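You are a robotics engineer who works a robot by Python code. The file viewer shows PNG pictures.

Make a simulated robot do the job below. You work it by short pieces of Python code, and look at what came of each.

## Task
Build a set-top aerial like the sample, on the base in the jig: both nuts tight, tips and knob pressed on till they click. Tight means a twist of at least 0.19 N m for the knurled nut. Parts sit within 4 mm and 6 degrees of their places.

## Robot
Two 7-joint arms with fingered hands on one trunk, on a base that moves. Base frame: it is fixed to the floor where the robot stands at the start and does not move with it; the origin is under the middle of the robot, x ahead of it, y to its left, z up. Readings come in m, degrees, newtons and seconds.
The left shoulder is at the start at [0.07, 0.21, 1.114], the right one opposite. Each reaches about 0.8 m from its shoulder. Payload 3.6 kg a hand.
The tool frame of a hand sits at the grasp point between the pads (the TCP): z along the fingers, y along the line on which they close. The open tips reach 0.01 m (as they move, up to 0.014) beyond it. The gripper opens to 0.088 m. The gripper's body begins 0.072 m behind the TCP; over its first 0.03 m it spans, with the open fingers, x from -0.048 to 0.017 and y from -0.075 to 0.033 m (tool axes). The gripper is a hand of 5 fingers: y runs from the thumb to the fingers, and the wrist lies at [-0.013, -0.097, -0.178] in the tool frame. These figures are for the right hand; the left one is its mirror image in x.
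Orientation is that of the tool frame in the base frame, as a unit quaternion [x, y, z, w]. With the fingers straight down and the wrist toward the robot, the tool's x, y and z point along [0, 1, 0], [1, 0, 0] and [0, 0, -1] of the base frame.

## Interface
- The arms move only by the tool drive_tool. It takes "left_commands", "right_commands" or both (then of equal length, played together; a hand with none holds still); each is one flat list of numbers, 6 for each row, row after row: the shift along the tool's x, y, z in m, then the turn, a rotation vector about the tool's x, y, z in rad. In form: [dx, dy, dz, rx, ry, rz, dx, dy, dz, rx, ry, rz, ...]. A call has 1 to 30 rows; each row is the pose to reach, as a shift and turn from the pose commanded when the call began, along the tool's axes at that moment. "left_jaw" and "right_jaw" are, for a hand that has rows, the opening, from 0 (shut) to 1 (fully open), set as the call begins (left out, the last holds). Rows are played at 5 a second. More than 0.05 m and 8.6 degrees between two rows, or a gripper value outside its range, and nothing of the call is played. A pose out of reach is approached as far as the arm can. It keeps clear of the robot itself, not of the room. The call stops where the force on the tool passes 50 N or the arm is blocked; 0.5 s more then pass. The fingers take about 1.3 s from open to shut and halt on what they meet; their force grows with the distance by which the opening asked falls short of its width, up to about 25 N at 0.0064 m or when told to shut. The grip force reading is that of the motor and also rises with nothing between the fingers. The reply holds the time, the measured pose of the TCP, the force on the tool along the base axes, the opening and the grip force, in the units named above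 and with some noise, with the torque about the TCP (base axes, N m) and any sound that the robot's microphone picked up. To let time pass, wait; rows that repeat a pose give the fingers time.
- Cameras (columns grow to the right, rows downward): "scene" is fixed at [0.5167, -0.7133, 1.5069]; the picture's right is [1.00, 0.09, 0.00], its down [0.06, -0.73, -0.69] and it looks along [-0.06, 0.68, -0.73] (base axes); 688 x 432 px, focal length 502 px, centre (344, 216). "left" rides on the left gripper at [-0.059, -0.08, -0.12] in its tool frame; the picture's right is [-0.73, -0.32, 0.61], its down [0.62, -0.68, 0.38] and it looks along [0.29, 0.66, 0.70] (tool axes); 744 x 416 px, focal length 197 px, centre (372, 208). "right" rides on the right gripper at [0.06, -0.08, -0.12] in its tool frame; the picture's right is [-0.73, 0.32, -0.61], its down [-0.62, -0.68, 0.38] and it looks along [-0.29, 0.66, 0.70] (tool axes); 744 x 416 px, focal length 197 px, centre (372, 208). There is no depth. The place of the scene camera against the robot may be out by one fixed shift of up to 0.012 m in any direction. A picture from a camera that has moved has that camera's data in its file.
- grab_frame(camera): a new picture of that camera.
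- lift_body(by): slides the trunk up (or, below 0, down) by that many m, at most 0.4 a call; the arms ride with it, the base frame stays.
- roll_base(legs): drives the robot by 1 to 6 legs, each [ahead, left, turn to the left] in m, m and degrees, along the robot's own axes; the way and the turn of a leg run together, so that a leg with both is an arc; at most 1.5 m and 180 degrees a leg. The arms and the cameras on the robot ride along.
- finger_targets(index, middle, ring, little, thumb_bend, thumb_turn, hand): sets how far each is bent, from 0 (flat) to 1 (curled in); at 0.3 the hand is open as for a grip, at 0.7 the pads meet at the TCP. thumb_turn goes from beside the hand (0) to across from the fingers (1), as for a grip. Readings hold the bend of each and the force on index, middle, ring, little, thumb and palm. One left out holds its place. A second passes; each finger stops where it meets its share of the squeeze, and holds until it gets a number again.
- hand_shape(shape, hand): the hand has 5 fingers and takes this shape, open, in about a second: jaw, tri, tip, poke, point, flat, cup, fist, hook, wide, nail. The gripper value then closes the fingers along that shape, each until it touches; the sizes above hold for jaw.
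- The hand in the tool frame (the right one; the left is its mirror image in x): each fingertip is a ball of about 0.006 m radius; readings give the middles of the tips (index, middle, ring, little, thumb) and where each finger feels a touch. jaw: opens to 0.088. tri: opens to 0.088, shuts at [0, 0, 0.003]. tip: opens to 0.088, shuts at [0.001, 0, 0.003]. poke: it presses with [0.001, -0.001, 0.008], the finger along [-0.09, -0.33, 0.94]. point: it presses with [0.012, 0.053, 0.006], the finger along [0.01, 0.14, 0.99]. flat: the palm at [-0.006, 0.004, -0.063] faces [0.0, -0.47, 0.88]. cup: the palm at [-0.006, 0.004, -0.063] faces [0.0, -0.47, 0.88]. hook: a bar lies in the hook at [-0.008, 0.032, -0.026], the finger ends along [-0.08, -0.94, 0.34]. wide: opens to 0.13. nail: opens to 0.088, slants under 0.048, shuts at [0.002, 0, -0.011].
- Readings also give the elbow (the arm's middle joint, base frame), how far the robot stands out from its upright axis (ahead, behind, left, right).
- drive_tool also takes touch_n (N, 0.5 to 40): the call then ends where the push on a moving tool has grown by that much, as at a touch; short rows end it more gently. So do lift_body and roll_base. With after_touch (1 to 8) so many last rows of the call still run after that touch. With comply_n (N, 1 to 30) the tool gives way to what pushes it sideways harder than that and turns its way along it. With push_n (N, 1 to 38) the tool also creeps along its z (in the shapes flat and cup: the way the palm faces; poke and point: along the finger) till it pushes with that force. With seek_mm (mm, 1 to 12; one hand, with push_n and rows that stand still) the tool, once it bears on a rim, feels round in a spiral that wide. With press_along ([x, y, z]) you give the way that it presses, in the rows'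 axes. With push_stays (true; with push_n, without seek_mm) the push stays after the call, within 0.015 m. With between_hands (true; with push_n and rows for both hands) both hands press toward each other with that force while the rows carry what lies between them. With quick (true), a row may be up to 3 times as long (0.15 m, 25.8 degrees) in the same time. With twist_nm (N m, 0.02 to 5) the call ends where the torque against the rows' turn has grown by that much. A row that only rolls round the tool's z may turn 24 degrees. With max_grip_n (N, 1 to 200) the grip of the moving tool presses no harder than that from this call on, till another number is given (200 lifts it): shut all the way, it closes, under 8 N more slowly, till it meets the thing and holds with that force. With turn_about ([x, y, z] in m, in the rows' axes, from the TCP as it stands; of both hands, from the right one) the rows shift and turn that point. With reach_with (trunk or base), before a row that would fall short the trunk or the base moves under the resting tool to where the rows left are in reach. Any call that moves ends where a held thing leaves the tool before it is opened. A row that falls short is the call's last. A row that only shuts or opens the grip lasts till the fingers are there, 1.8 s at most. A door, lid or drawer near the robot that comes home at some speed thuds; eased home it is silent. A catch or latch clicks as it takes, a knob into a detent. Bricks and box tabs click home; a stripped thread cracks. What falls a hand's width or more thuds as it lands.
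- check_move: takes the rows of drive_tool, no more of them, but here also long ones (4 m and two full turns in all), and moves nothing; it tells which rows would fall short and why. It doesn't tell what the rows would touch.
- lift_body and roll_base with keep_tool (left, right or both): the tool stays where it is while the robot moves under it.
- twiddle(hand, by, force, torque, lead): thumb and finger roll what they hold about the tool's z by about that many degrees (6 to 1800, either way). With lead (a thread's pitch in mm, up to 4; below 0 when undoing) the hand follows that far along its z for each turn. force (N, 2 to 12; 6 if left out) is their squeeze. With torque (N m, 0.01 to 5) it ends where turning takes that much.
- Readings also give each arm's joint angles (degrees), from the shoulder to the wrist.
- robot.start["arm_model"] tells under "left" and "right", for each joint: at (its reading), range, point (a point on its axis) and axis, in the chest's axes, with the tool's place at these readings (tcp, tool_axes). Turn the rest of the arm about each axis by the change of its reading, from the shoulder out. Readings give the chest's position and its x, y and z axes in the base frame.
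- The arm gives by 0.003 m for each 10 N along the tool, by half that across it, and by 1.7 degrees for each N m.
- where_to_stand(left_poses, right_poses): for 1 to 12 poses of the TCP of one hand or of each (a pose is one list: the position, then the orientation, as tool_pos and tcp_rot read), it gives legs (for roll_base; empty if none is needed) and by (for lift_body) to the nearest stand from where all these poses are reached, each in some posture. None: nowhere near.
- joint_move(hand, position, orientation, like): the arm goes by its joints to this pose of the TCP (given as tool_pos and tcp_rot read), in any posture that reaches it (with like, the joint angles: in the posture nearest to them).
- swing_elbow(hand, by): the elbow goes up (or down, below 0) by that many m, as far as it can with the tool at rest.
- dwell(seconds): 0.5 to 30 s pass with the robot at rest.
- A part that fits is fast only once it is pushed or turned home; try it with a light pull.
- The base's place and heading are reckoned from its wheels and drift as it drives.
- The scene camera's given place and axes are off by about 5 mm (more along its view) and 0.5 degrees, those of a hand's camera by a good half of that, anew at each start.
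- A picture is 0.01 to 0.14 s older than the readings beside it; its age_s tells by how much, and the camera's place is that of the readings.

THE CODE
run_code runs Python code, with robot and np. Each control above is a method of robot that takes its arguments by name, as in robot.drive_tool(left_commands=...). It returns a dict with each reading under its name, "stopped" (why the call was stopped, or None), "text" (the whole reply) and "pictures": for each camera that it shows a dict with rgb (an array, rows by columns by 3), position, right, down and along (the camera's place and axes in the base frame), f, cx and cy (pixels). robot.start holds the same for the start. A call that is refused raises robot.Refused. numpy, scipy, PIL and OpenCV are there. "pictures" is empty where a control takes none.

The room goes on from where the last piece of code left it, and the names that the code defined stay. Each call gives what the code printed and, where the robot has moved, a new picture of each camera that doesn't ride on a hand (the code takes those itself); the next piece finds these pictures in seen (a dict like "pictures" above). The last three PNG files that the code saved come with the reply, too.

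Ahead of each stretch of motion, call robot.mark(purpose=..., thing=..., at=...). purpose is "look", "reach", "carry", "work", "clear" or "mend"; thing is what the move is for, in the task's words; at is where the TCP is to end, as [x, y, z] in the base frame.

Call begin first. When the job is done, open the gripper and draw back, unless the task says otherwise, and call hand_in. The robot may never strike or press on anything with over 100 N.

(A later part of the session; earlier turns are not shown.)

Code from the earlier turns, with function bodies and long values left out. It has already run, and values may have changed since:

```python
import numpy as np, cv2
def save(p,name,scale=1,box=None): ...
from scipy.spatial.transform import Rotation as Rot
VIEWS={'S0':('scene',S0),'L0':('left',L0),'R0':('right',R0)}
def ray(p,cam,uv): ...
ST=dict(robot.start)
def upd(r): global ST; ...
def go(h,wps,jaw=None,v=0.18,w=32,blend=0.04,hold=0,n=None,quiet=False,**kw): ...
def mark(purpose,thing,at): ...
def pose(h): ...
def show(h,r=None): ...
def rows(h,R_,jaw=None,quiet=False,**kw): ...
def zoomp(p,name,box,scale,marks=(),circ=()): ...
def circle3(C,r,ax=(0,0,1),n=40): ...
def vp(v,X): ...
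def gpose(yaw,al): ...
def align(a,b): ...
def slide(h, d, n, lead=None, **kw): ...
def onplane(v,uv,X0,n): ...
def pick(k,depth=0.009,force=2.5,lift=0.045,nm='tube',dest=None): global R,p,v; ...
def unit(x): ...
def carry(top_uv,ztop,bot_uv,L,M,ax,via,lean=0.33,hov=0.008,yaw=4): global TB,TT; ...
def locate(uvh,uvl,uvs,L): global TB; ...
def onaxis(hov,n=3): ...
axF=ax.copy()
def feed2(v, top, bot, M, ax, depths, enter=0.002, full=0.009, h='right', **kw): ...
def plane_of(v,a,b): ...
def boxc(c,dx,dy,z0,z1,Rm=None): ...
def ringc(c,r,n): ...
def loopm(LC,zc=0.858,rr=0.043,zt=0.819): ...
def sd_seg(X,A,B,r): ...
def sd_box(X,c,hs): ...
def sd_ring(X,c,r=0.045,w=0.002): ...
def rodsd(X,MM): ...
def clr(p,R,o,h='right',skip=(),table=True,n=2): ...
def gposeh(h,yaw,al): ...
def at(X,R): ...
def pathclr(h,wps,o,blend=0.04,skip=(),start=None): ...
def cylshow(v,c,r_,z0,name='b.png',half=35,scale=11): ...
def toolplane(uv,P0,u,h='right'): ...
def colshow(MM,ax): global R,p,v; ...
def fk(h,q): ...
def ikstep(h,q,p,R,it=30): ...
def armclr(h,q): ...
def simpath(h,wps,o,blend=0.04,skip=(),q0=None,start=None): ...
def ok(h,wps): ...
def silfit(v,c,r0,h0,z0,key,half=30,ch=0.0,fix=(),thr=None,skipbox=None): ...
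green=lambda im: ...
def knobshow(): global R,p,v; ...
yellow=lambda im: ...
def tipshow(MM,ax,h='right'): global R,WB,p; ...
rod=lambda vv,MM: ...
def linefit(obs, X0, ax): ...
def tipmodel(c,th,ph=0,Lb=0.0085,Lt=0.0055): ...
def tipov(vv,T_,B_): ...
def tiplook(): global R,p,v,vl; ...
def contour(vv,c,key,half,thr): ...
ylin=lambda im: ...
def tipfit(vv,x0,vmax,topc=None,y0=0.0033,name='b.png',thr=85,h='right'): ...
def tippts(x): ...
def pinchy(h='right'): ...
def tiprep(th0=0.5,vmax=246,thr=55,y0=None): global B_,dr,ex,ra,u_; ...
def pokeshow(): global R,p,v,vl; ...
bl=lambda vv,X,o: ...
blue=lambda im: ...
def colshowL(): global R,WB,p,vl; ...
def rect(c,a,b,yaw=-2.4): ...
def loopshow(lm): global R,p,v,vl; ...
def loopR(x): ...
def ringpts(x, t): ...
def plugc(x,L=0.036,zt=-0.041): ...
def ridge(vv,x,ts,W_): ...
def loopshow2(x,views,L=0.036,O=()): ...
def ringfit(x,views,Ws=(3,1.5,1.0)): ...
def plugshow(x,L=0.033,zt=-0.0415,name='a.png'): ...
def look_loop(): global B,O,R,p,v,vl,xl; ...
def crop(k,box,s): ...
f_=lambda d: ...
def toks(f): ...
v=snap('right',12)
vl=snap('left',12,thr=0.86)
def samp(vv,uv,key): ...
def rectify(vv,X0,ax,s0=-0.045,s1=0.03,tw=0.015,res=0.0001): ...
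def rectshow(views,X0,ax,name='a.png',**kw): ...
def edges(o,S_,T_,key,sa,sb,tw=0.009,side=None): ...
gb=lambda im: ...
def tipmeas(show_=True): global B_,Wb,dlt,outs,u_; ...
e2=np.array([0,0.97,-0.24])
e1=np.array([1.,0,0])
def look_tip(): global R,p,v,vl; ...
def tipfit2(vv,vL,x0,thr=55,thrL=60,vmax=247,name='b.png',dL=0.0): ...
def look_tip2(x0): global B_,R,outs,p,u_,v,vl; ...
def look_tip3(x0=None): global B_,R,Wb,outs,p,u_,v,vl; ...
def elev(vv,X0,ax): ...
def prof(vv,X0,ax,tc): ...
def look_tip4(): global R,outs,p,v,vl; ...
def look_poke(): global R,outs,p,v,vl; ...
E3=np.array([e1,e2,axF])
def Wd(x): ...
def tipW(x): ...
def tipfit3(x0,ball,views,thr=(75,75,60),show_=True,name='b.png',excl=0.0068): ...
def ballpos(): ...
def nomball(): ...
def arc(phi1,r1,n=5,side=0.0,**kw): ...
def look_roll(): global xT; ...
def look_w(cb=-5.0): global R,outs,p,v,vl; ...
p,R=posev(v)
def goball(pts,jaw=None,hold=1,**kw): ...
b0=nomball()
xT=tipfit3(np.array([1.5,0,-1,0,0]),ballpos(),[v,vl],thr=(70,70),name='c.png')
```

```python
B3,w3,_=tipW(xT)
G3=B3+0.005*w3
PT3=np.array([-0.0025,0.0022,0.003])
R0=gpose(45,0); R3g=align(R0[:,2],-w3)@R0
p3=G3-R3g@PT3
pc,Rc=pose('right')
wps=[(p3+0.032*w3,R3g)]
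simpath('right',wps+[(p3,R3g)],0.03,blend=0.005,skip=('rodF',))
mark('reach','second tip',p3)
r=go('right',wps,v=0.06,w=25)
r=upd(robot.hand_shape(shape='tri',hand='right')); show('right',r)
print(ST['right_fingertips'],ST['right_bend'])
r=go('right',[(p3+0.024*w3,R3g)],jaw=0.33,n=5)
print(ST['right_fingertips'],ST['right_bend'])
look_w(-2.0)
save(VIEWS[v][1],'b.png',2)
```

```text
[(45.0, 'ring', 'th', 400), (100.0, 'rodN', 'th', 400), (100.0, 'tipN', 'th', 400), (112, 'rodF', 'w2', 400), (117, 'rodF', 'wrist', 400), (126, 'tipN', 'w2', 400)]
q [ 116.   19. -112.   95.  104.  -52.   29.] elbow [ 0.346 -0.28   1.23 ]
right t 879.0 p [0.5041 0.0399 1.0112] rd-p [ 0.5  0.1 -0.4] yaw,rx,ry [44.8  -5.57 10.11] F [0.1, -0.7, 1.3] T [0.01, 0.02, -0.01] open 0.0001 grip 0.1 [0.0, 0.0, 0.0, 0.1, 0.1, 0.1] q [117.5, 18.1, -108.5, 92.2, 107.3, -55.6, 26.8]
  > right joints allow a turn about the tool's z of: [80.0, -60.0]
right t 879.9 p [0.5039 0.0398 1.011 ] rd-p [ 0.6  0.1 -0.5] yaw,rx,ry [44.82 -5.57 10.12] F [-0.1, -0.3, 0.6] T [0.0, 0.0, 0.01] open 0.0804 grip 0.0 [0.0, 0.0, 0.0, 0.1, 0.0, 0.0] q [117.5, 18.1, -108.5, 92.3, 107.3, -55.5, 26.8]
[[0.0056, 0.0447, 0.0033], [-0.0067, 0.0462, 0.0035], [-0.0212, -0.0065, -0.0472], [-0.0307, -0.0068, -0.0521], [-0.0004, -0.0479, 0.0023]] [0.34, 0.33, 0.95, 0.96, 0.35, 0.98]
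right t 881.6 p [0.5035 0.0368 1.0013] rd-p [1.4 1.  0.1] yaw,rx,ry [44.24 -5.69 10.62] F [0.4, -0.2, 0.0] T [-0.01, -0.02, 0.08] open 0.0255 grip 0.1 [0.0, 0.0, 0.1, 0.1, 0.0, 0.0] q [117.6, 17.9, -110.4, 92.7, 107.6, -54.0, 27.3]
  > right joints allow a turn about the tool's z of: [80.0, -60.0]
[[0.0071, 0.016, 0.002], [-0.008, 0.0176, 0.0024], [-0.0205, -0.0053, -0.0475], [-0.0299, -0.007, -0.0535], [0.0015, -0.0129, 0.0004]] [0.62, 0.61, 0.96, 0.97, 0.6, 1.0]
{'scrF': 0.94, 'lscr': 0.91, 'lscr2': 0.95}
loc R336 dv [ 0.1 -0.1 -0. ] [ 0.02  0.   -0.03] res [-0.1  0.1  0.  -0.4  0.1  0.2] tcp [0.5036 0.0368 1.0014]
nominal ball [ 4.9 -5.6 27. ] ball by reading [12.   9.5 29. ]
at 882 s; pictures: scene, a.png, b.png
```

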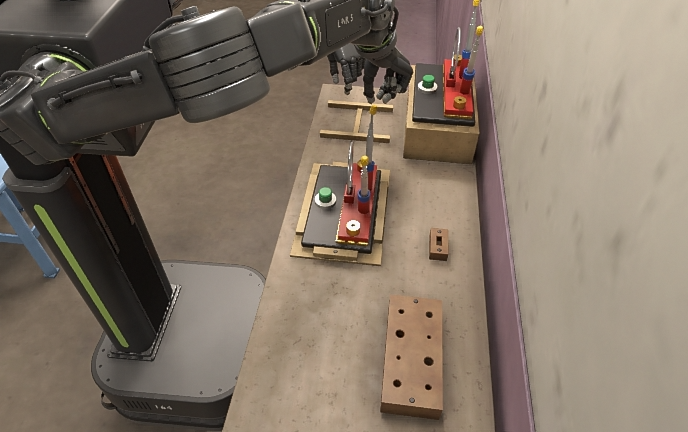

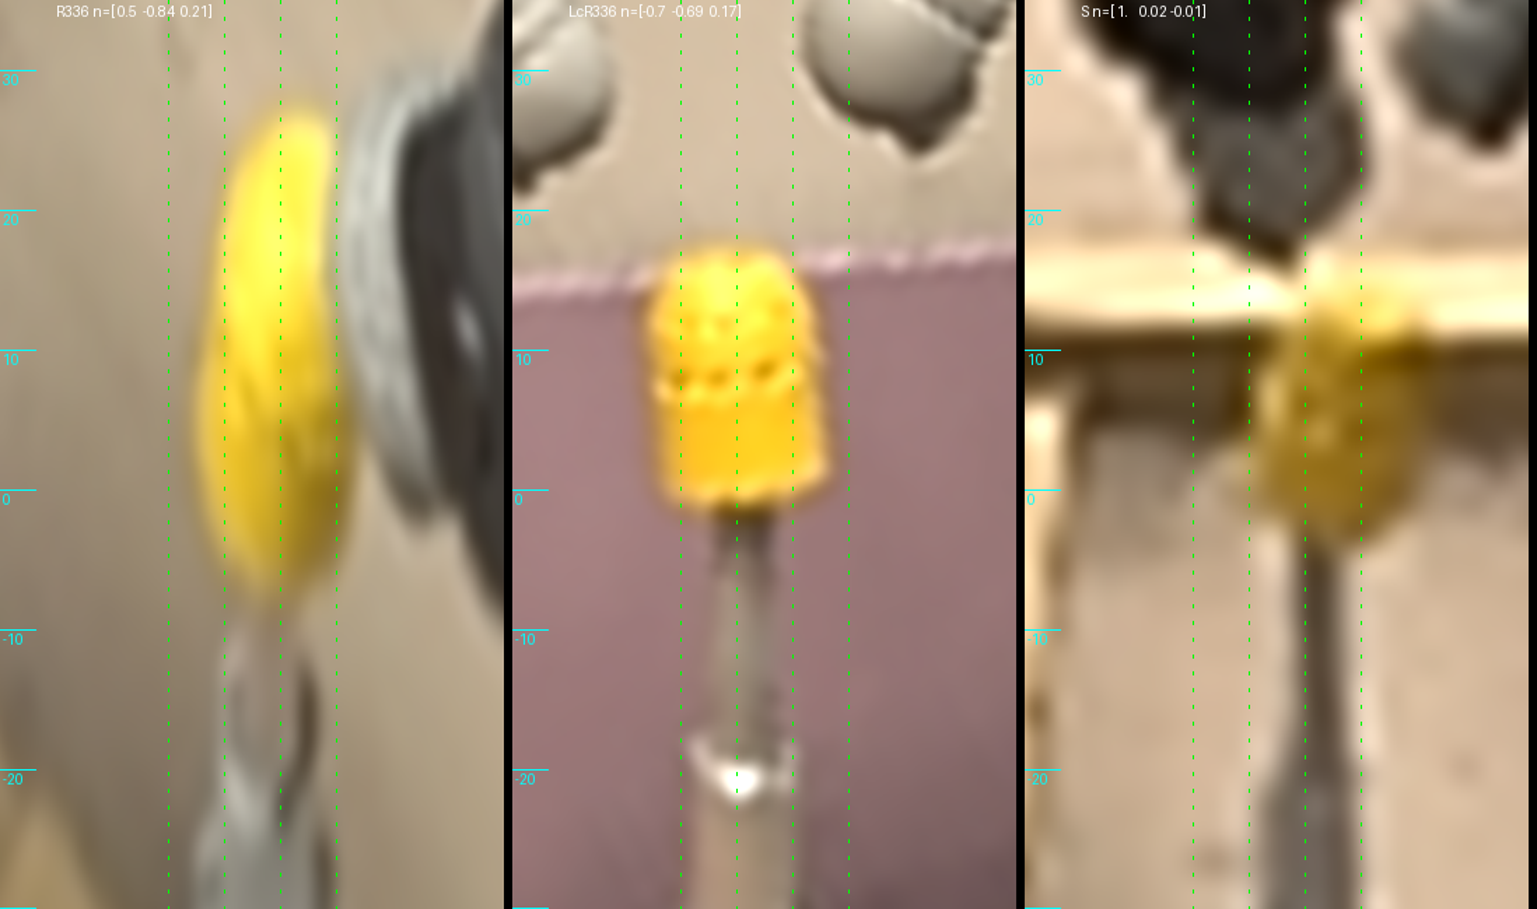

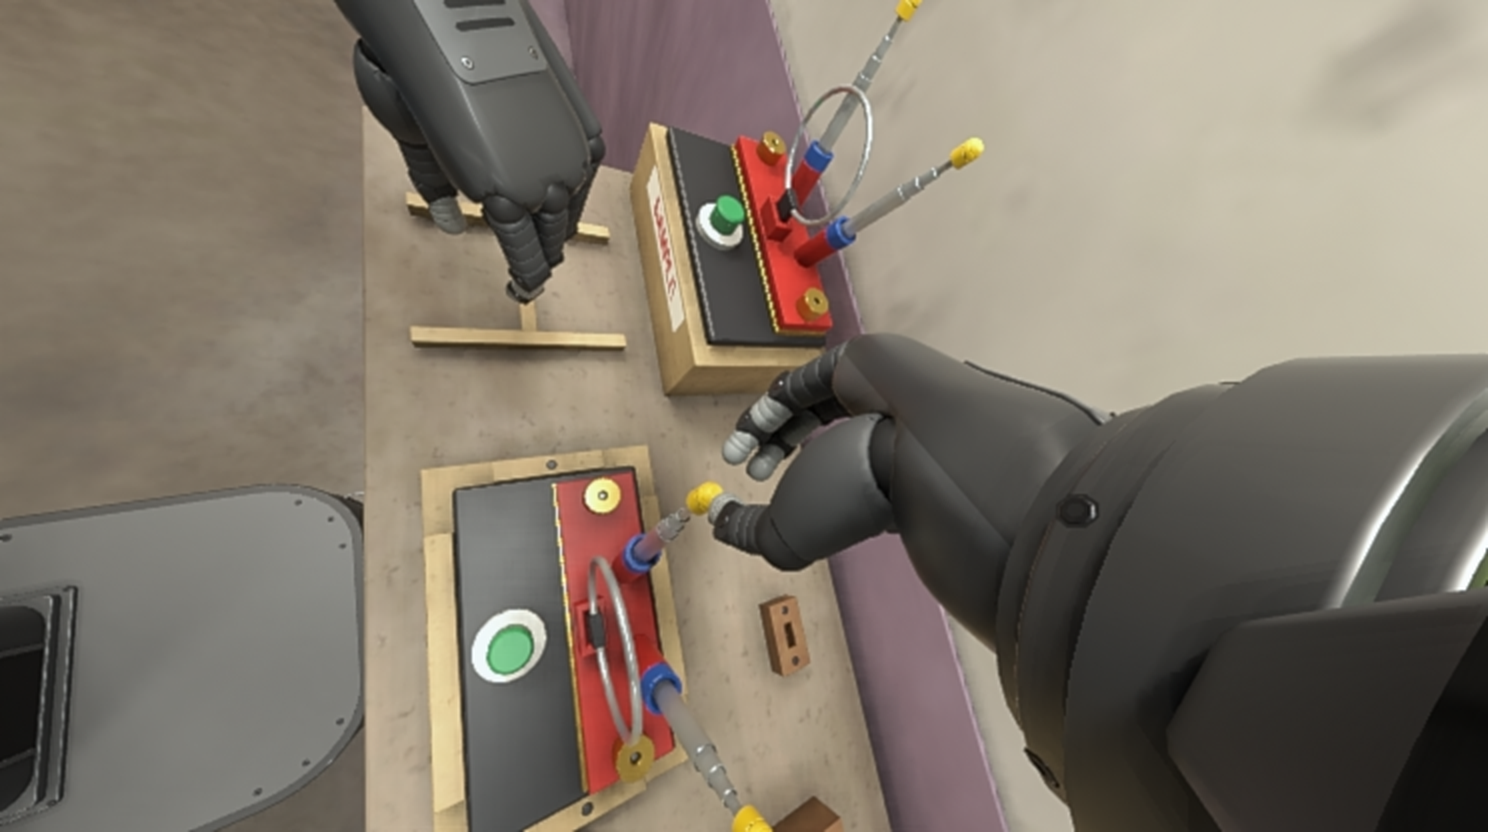

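```python
xT=tipfit3(xT,Wd([0,0,80]),[v,vl],thr=(70,70),name='c.png')
B3,w3,_=tipW(xT); G3=B3+0.0048*w3
d=R.T@(G3-p)-np.array([-0.0004,0.0040,0.0018]); print(d, R.T@(-w3))
dl=d*[1,1,0]
r=slide('right',d,7,lead=dl,touch_n=2.5)
print(ST['right_fingertips'],ST['right_finger forces'])
look_w(-2.0)
print('G in tool',R.T@(G3-p))
zoomp(VIEWS[v][1],'b.png',(345,210,400,275),14)
```

```text
B [ 0.8 -2.3  0.5] tilt e1,e2 [12.2  1.6] bias [-0.61  0.13] | ball [ 0.1  0.1 80. ] along 77.6 off [-17.2   0.1   3.7]
[ 0.0011 -0.0014  0.024 ] [-0.094  -0.1414  0.9855]
right t 883.4 p [0.4974 0.0354 0.98  ] rd-p [-0.3  0.5  0.5] yaw,rx,ry [44.24 -5.65 10.6 ] F [0.2, 0.2, 0.5] T [0.0, 0.02, -0.03] open 0.0284 grip 0.1 [0.1, 0.0, 0.0, 0.1, 0.1, 0.1] q [116.4, 18.6, -111.9, 95.9, 104.4, -51.5, 30.2]
  > right joints allow a turn about the tool's z of: [90.0, -70.0]
[[0.007, 0.0198, 0.0034], [-0.0079, 0.0199, 0.003], [-0.0205, -0.0059, -0.0474], [-0.0315, -0.0068, -0.0523], [-0.0012, -0.0211, 0.0027]] [0.1, 0.0, 0.0, 0.1, 0.1, 0.1]
{'scrF': 0.94, 'lscr': 0.93, 'lscr2': 0.92}
loc R337 dv [-0.   1.  -0.1] [-0.04 -0.01 -0.05] res [-0.1  0.3 -0.  -0.3  0.1  0.2] tcp [0.4973 0.0343 0.9798]
nominal ball [-1.5 -2.8  5.4] ball by reading [ 8.1 15.1  6. ]
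G in tool [-0.0007  0.0044  0.0033]
at 883 s; pictures: scene, c.png, a.png, b.png
```

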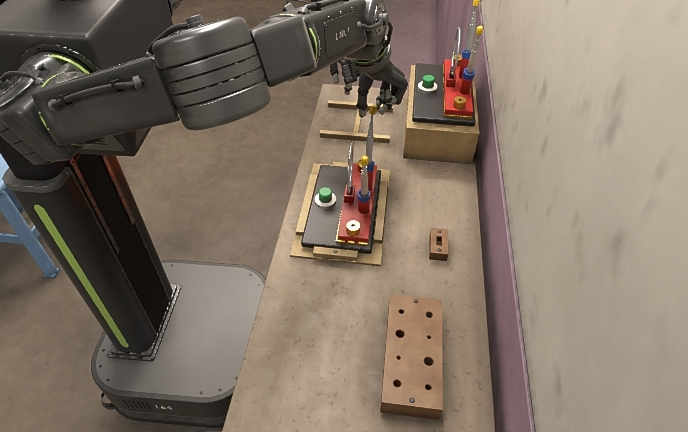

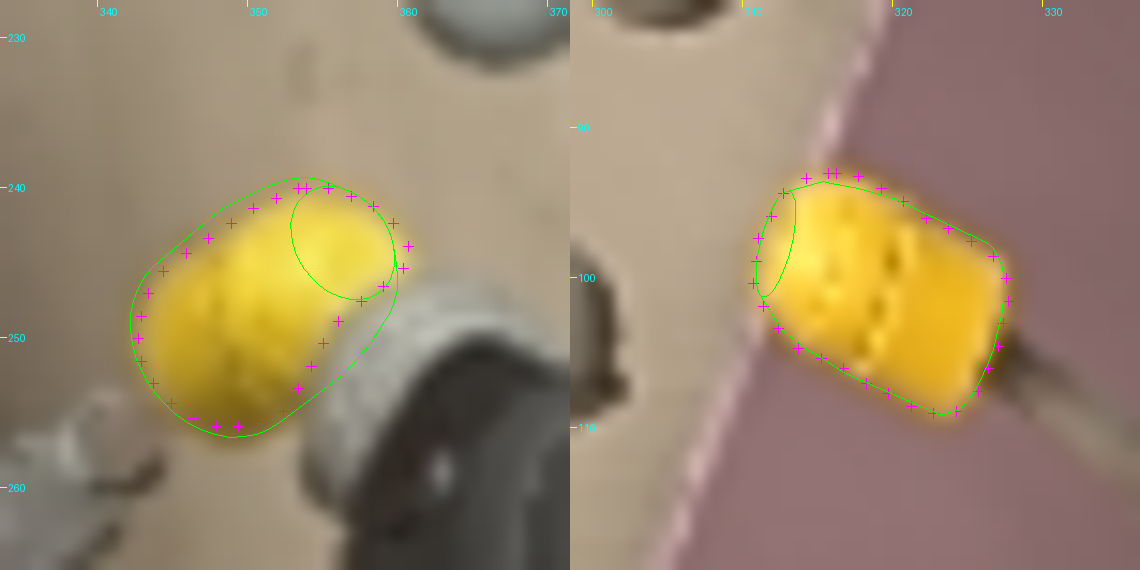

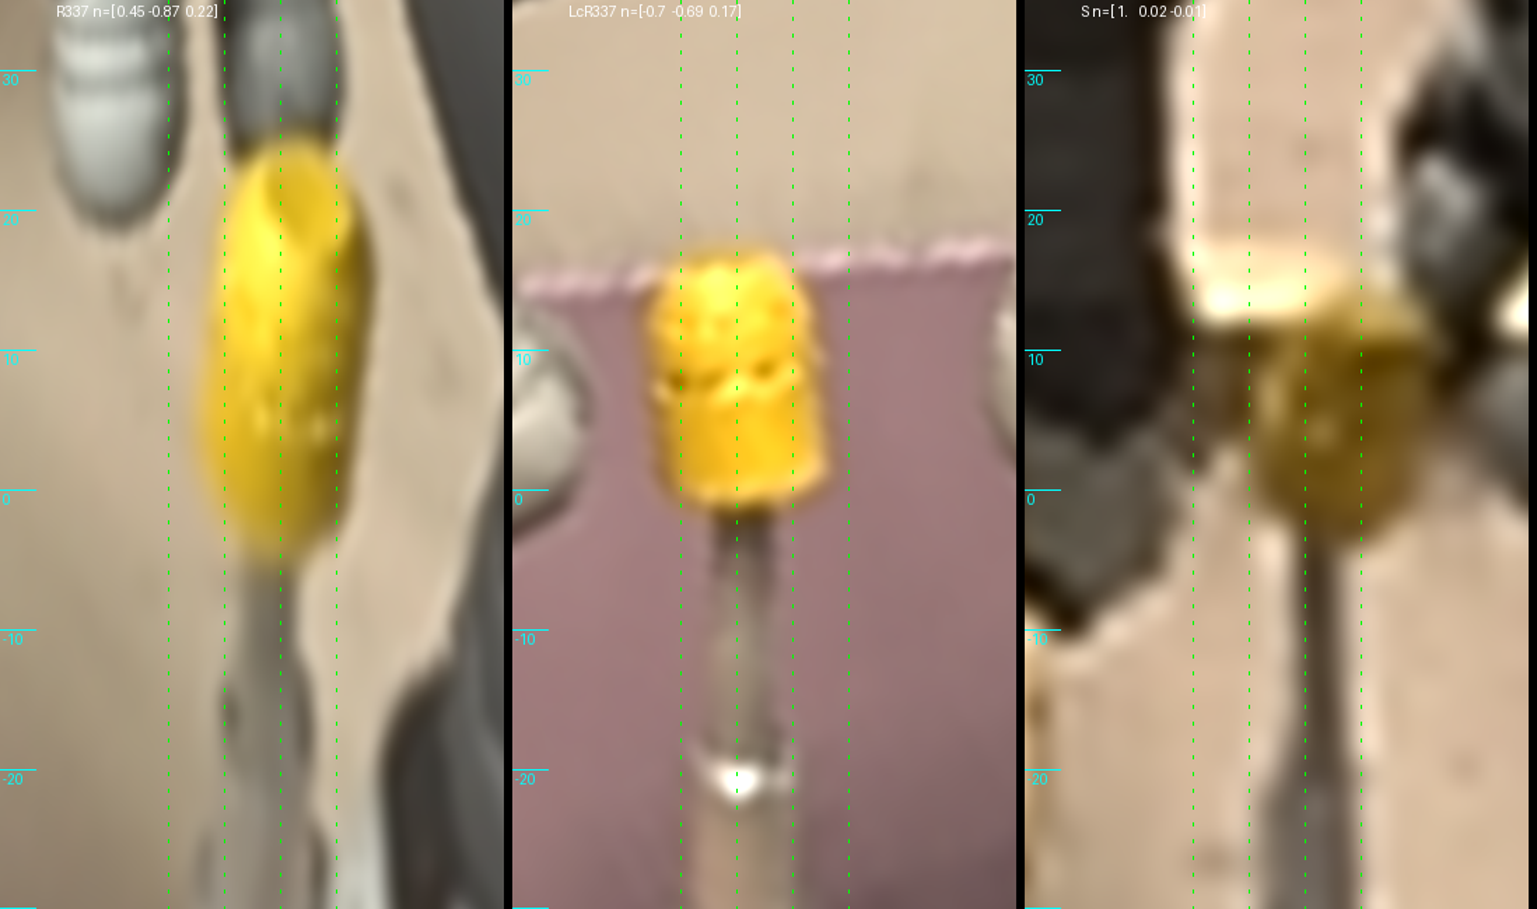

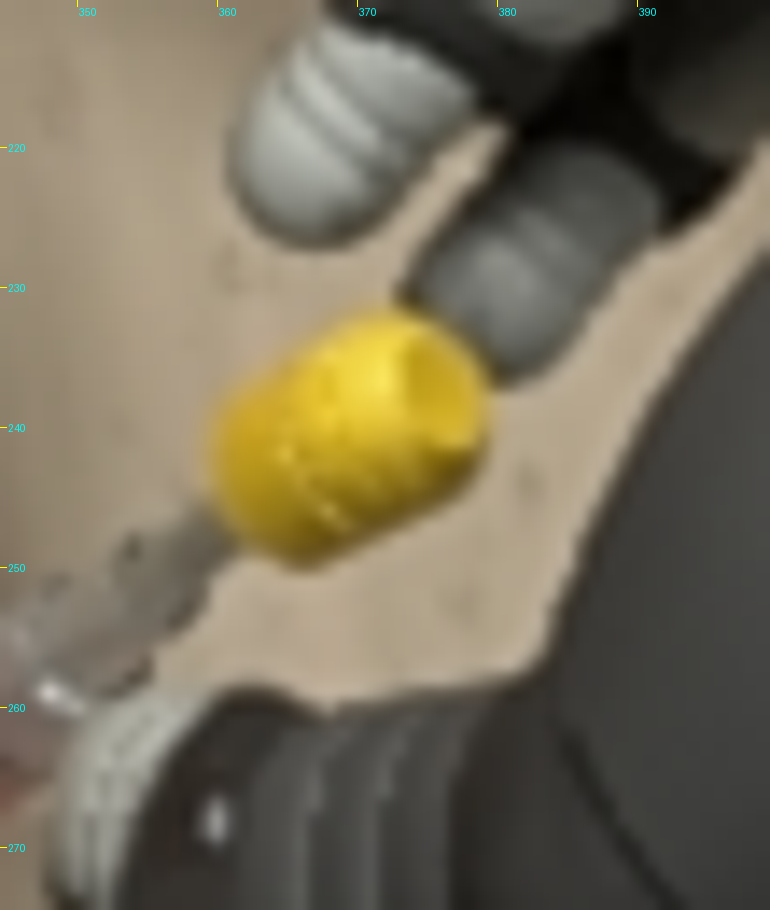

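```python
xT=tipfit3(np.array([1.8,-2.3,-0.8,0.18,-0.14]),Wd([0,0,80]),[v,vl],thr=(70,70),name='c.png')
B3,w3,_=tipW(xT); G3=B3+0.005*w3
print('G in tool',R.T@(G3-p),'tip dir in tool',np.degrees(np.arcsin(R.T@(-w3))[:2]),'rod dir',np.degrees(np.arcsin(R.T@(-axF))[:2]))
T_=np.array(ST['right_fingertips'])[[0,1,4]]
for off in [(-0.0005,0.0015,0)]:
    im=[vp(v,circle3(p+R@(t+off),0.006,unit(p+R@t-ray(VIEWS[v][1],'right',(372,208))[0]))) for t in T_]
    zoomp(VIEWS[v][1],'b.png',(340,205,400,280),12,[],im)
    im=[vp(vl,circle3(p+R@(t+off),0.006,unit(p+R@t-ray(VIEWS[vl][1],'left',(372,208))[0]))) for t in T_]
    zoomp(VIEWS[vl][1],'a.png',(290,70,350,135),14,[],im)
```

```text
B [ 1.2 -2.   0.4] tilt e1,e2 [14.1 -3.5] bias [-0.33  0.  ] | ball [ 0.1  0.1 80. ] along 76.7 off [-19.8   6.6   5.4]
G in tool [-0.0012  0.0047  0.0031] tip dir in tool [-0.6098 -5.7645] rod dir [-13.1943   1.4925]
at 883 s; pictures: c.png, b.png, a.png
```

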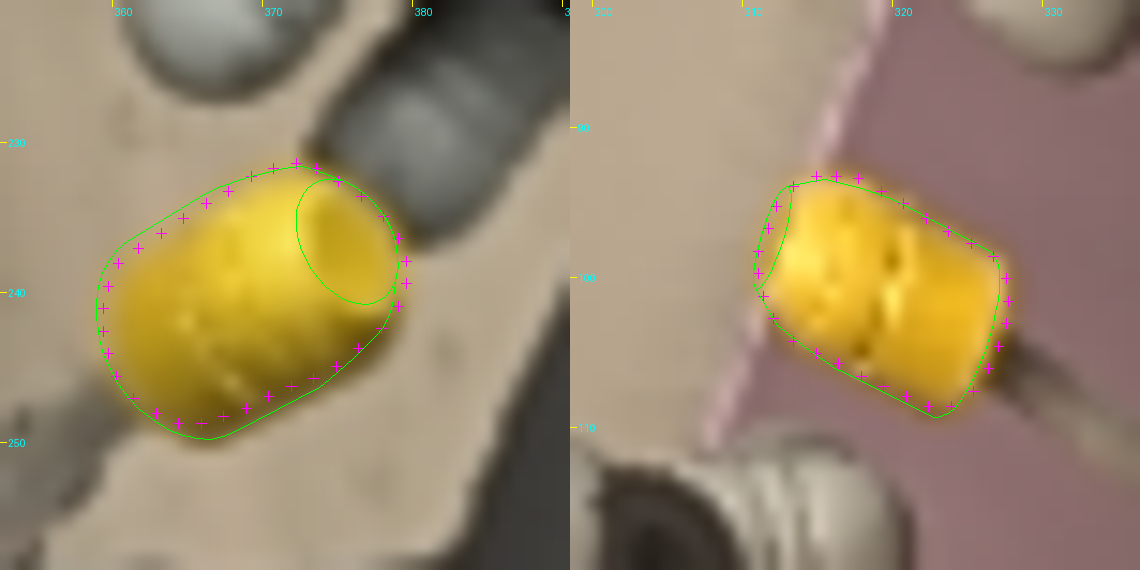

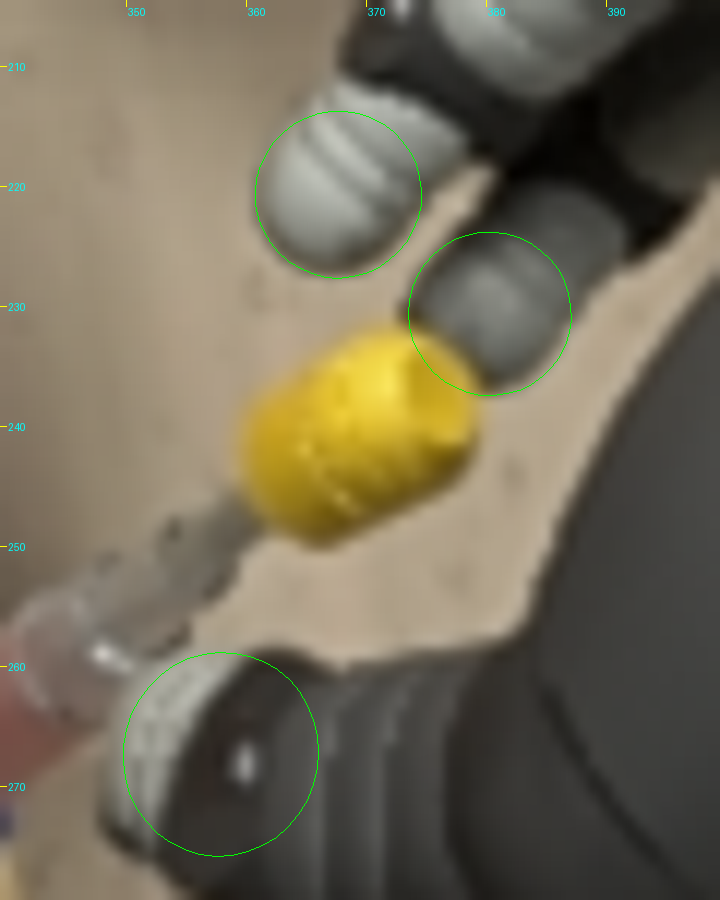

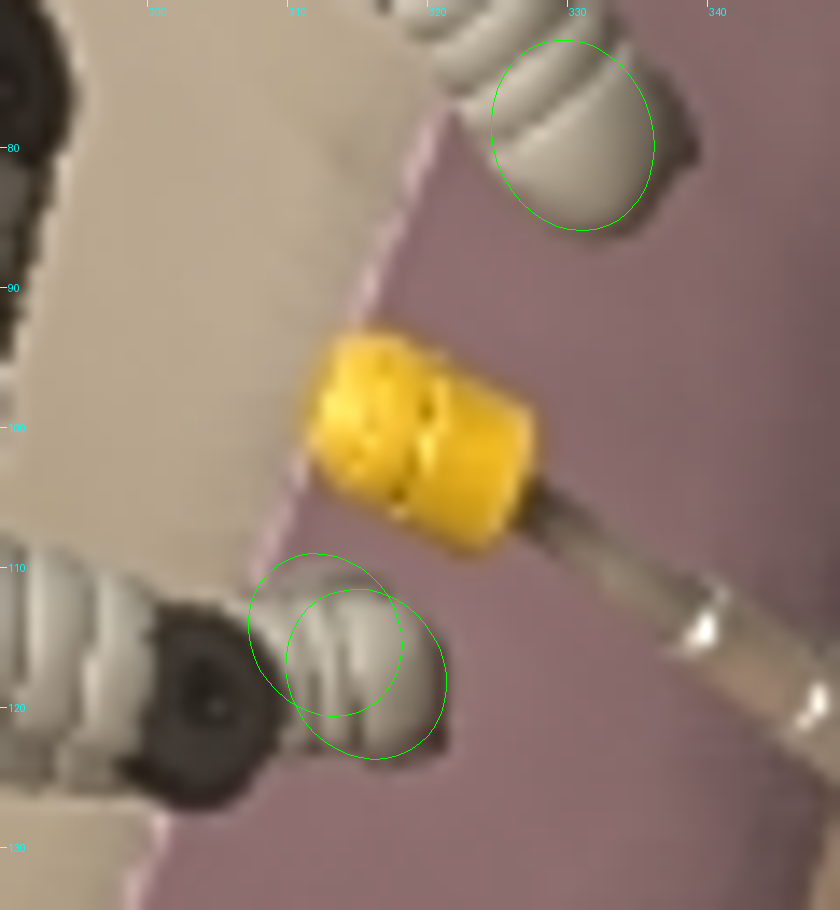

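```python
r=rows('right',[[-0.0002,0.0015,0.001,0,0,0]])
r=rows('right',[[0,0,0,0,0,0]]*2,jaw=0.0,max_grip_n=6)
print(ST['right_fingertips'],ST['right_finger forces'],ST['right_touch'],ST['right_mean force'])
look_w(-2.0)
zoomp(VIEWS[v][1],'b.png',(345,215,395,265),16)
```

```text
right t 884.0 p [0.4978 0.0358 0.9783] rd-p [ 0.4  0.6 -0.2] yaw,rx,ry [44.31 -5.63 10.63] F [0.2, 0.5, 1.0] T [-0.01, 0.01, 0.04] open 0.0284 grip 0.0 [0.0, 0.0, 0.0, 0.0, 0.0, 0.1] q [116.2, 18.4, -111.9, 95.5, 104.3, -51.4, 30.1]
  > right joints allow a turn about the tool's z of: [90.0, -70.0]
right t 885.8 p [0.4977 0.0358 0.9784] rd-p [ 0.5  0.6 -0.2] yaw,rx,ry [44.32 -5.63 10.6 ] F [0.6, -1.1, 0.8] T [0.0, -0.01, 0.03] open 0.003 grip 4.2 [2.2, 3.3, 0.0, 0.0, 4.5, 0.1] q [116.2, 18.4, -111.9, 95.5, 104.3, -51.4, 30.1]
  > right joints allow a turn about the tool's z of: [90.0, -70.0]
[[0.007, 0.0086, 0.003], [-0.0073, 0.0072, 0.0042], [-0.0212, -0.0058, -0.0497], [-0.0297, -0.0067, -0.0537], [0.0011, -0.0088, 0.0026]] [2.2, 3.3, 0.0, 0.0, 4.5, 0.1] [[0.0034, 0.0047, 0.0031], [-0.0047, 0.0054, 0.0042], None, None, [0.0003, -0.0038, 0.0037]] [-0.03, -0.07, 0.32]
{'scrF': 0.93, 'lscr': 0.9, 'lscr2': 0.91}
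loc R338 dv [0.  0.9 0.2] [-0.03 -0.   -0.03] res [ 0.   0.3 -0.  -0.3  0.   0.2] tcp [0.4977 0.0349 0.978 ]
nominal ball [-1.  -1.8  3.8] ball by reading [0.9 7.9 5.1]
at 886 s; pictures: scene, a.png, b.png
```

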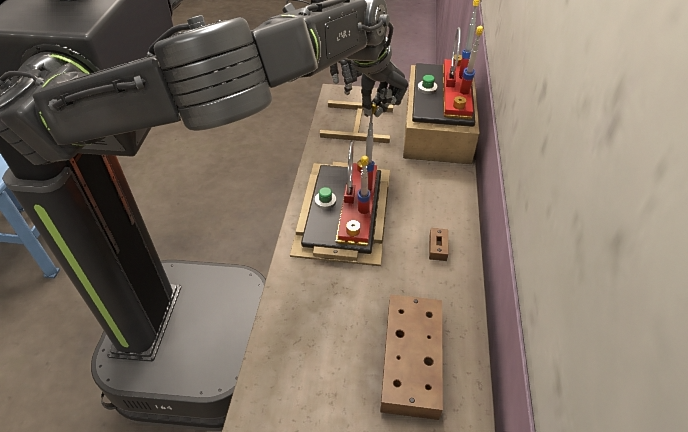

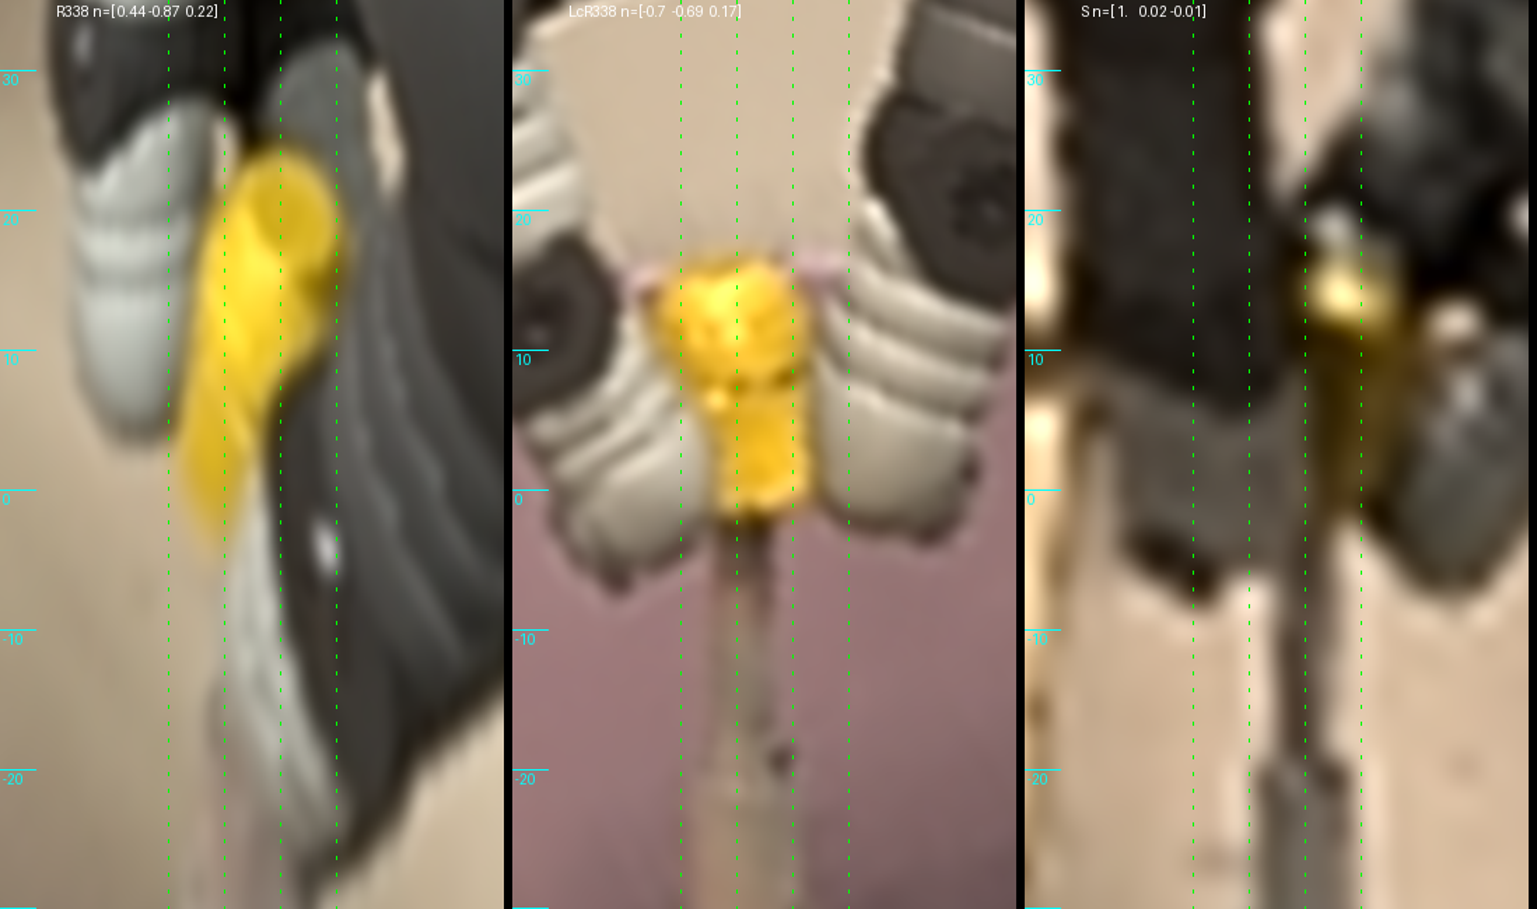

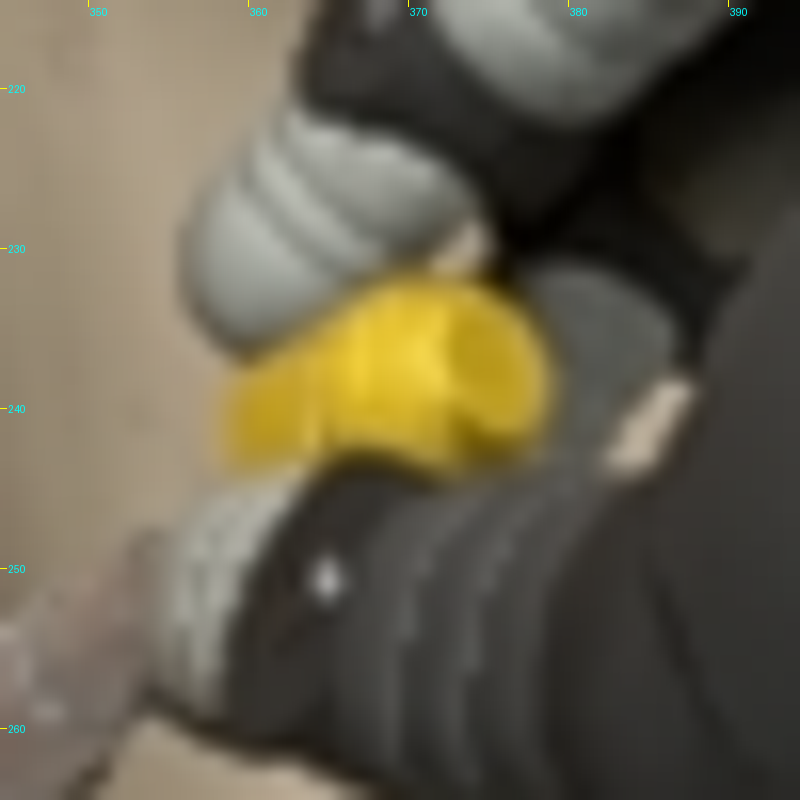

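```python
w_=unit(axF+np.tan(np.radians(14.0))*e1+np.tan(np.radians(-5.8))*e2)
wt=unit(axF-0.017*e2)
rv=R.T@Rot.from_matrix(align(w_,wt)).as_rotvec(); print(np.degrees(rv))
RW=[list(R.T@((-e2*0.0010-axF*0.0005)*t))+list(rv*t) for t in (0.15,0.35,0.55,0.75,0.9,1)]
mark('work','second tip',p-0.009*axF)
r=rows('right',RW+[RW[-1]]*2,turn_about=[-0.0005,0.0012,0.0062],touch_n=4)
print(ST['right_fingertips'],ST['right_finger forces'],np.round(E3@np.array(ST['right_mean force']),2))
look_w(-2.0)
zoomp(VIEWS[v][1],'b.png',(345,215,395,265),16)
```

```text
[ -6.1795 -13.339   -0.8635]
right t 888.0 p [0.4958 0.0354 0.9776] rd-p [ 0.8 -0.9 -0.4] yaw,rx,ry [ 47.07 -10.3   -3.04] F [-0.4, 0.1, 0.8] T [0.02, 0.03, 0.0] open 0.0044 grip 4.4 [2.1, 3.0, 0.1, 0.0, 4.4, 0.0] q [123.0, 16.2, -117.6, 104.7, 88.1, -46.5, 42.0]
  > right joints allow a turn about the tool's z of: [90.0, -80.0]
[[0.0064, 0.0077, 0.0029], [-0.0087, 0.0071, 0.0031], [-0.0206, -0.0041, -0.0536], [-0.0305, -0.0046, -0.0574], [-0.0005, -0.009, 0.0015]] [2.1, 3.0, 0.1, 0.0, 4.4, 0.0] [ 0.08 -0.25  0.9 ]
{'scrF': 0.94, 'lscr': 0.88, 'lscr2': 0.92}
loc R339 dv [-0.2  1.2  0.5] [ 0.   -0.02 -0.08] res [-0.1  0.6  0.1 -0.4 -0.  -0. ] tcp [0.496  0.0343 0.9769]
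nominal ball [-1.9 -2.4  2.4] ball by reading [-0.5  6.4  3.4]
at 888 s; pictures: scene, a.png, b.png
```

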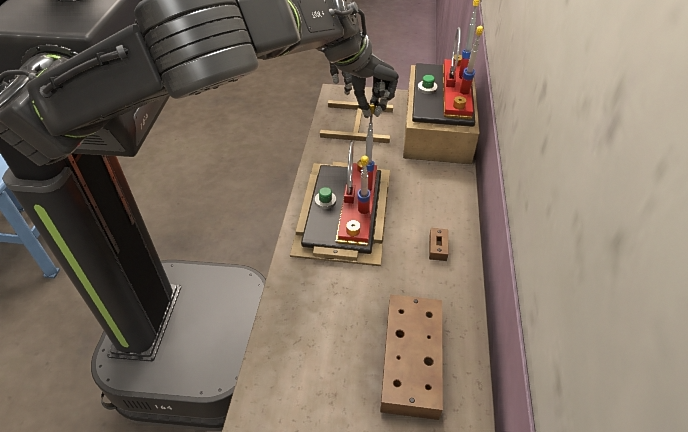

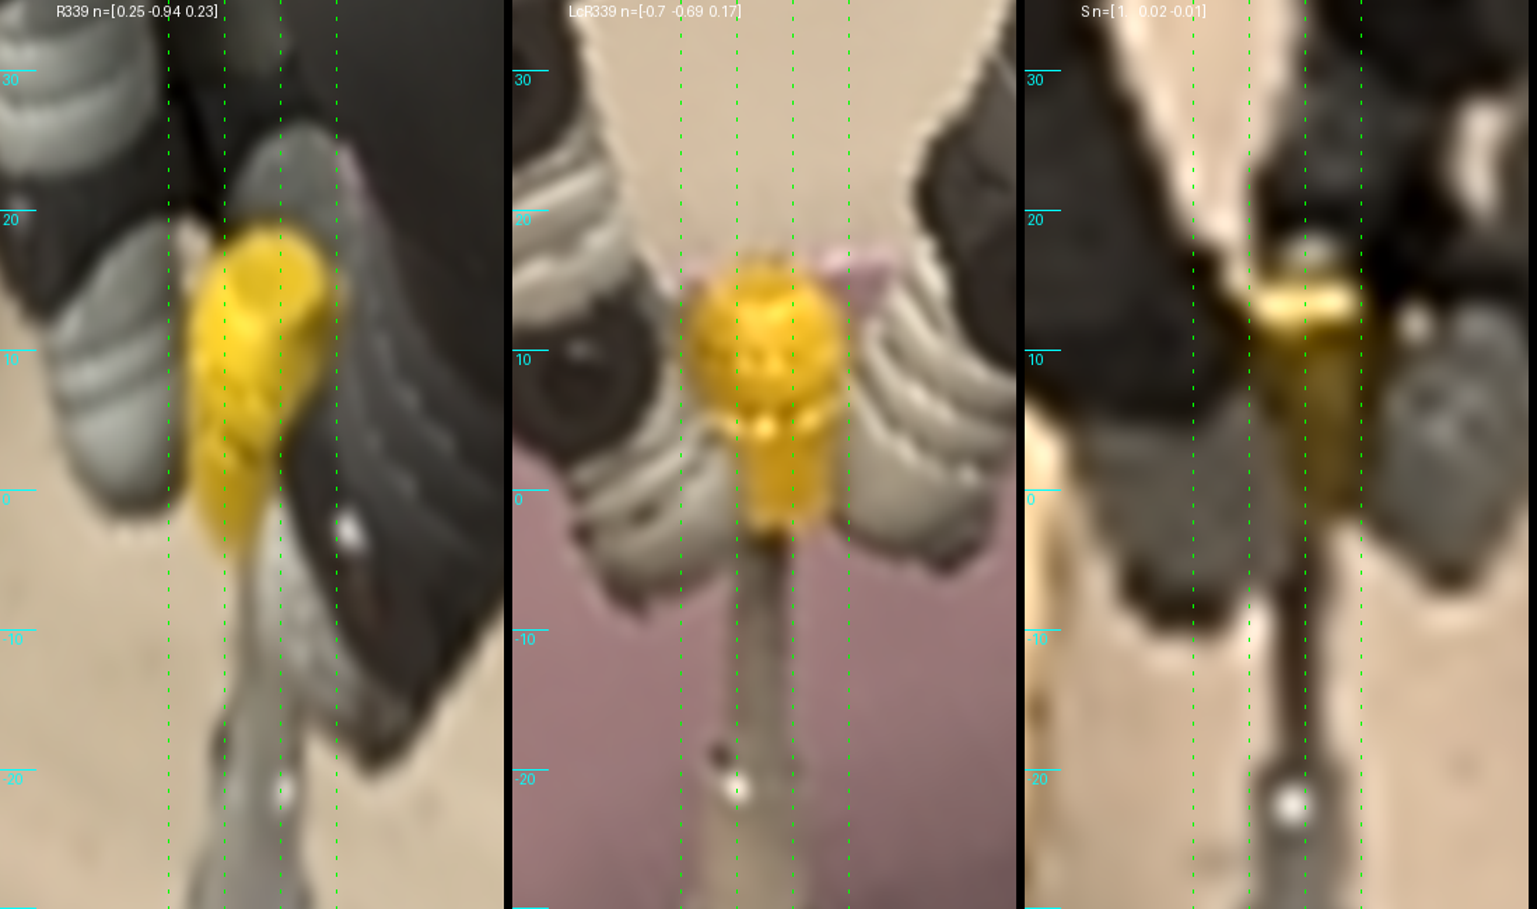

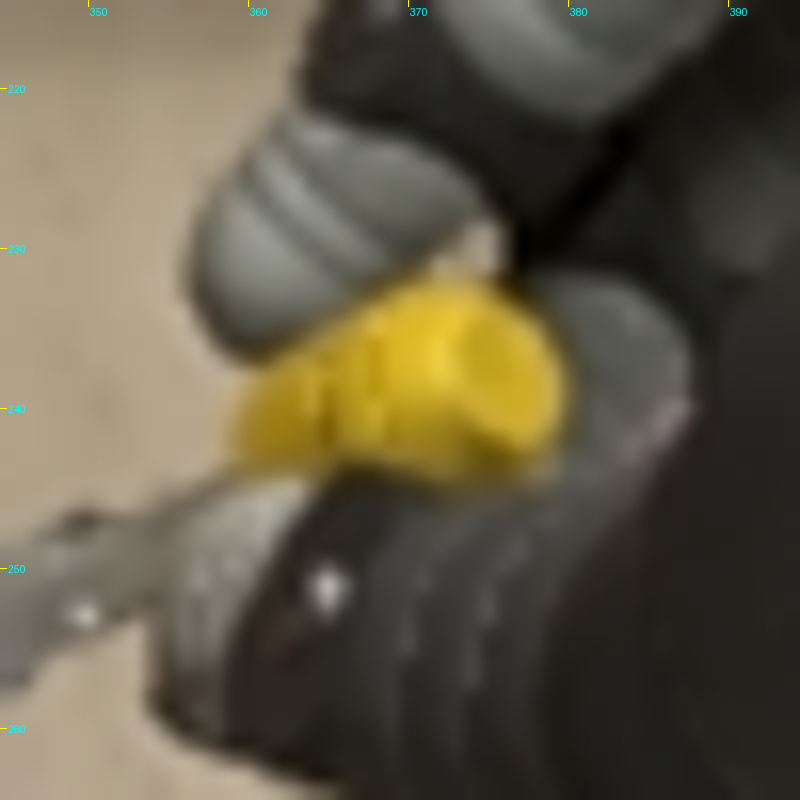

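```python
def press(dmm,n=5,tn=8,lat_=(0,0),**kw):
    RW=[list(R.T@((-axF*dmm+e1*lat_[0]+e2*lat_[1])/1000*t))+[0,0,0] for t in np.arange(1,n+1)/n]
    r=rows('right',[[0,0,0,0,0,0]]*(1 if kw else 0)+RW+[RW[-1]]*2,touch_n=tn,**kw)
    print(ST['right_fingertips'],ST['right_finger forces'],'F',np.round(E3@np.array(ST['right_mean force']),2),r['stopped'])
    look_w(-2.0); prof(vl,Wd([-1,-2,0]),axF,0.0005)
    zoomp(VIEWS[v][1],'b.png',(345,215,395,265),12)
press(3.5,lat_=(0,-0.5),jaw=0.0,max_grip_n=10)
```

```text
right t 889.8 p [0.4959 0.034  0.9748] rd-p [ 0.8 -0.4 -0.1] yaw,rx,ry [ 47.26 -10.22  -3.14] F [0.6, 0.6, 3.6] T [0.03, -0.03, 0.0] open 0.0033 grip 9.6 [5.0, 5.7, 0.0, 0.0, 9.6, 0.0] q [122.8, 16.4, -117.8, 104.9, 87.7, -46.3, 42.2]
  > right joints allow a turn about the tool's z of: [90.0, -80.0]
[[0.0081, 0.0081, 0.003], [-0.0087, 0.0071, 0.0031], [-0.021, -0.0041, -0.0554], [-0.0311, -0.0054, -0.0589], [-0.0004, -0.0075, 0.0021]] [5.0, 5.7, 0.0, 0.0, 9.6, 0.0] F [-0.23 -0.45  3.37] None
{'scrF': 0.93, 'lscr': 0.89, 'lscr2': 0.91}
loc R340 dv [ 0.   1.2 -0. ] [-0.04 -0.   -0.05] res [-0.1  0.3  0.1 -0.3  0.   0.3] tcp [0.4959 0.0327 0.9746]
nominal ball [-2.  -3.4 -0.2] ball by reading [-1.6  6.8  0.7]
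LcR340 tan 0.53 rim -4.0 tube -21.9 top 14.6 gap 19.3
at 890 s; pictures: scene, a.png, b.png
```

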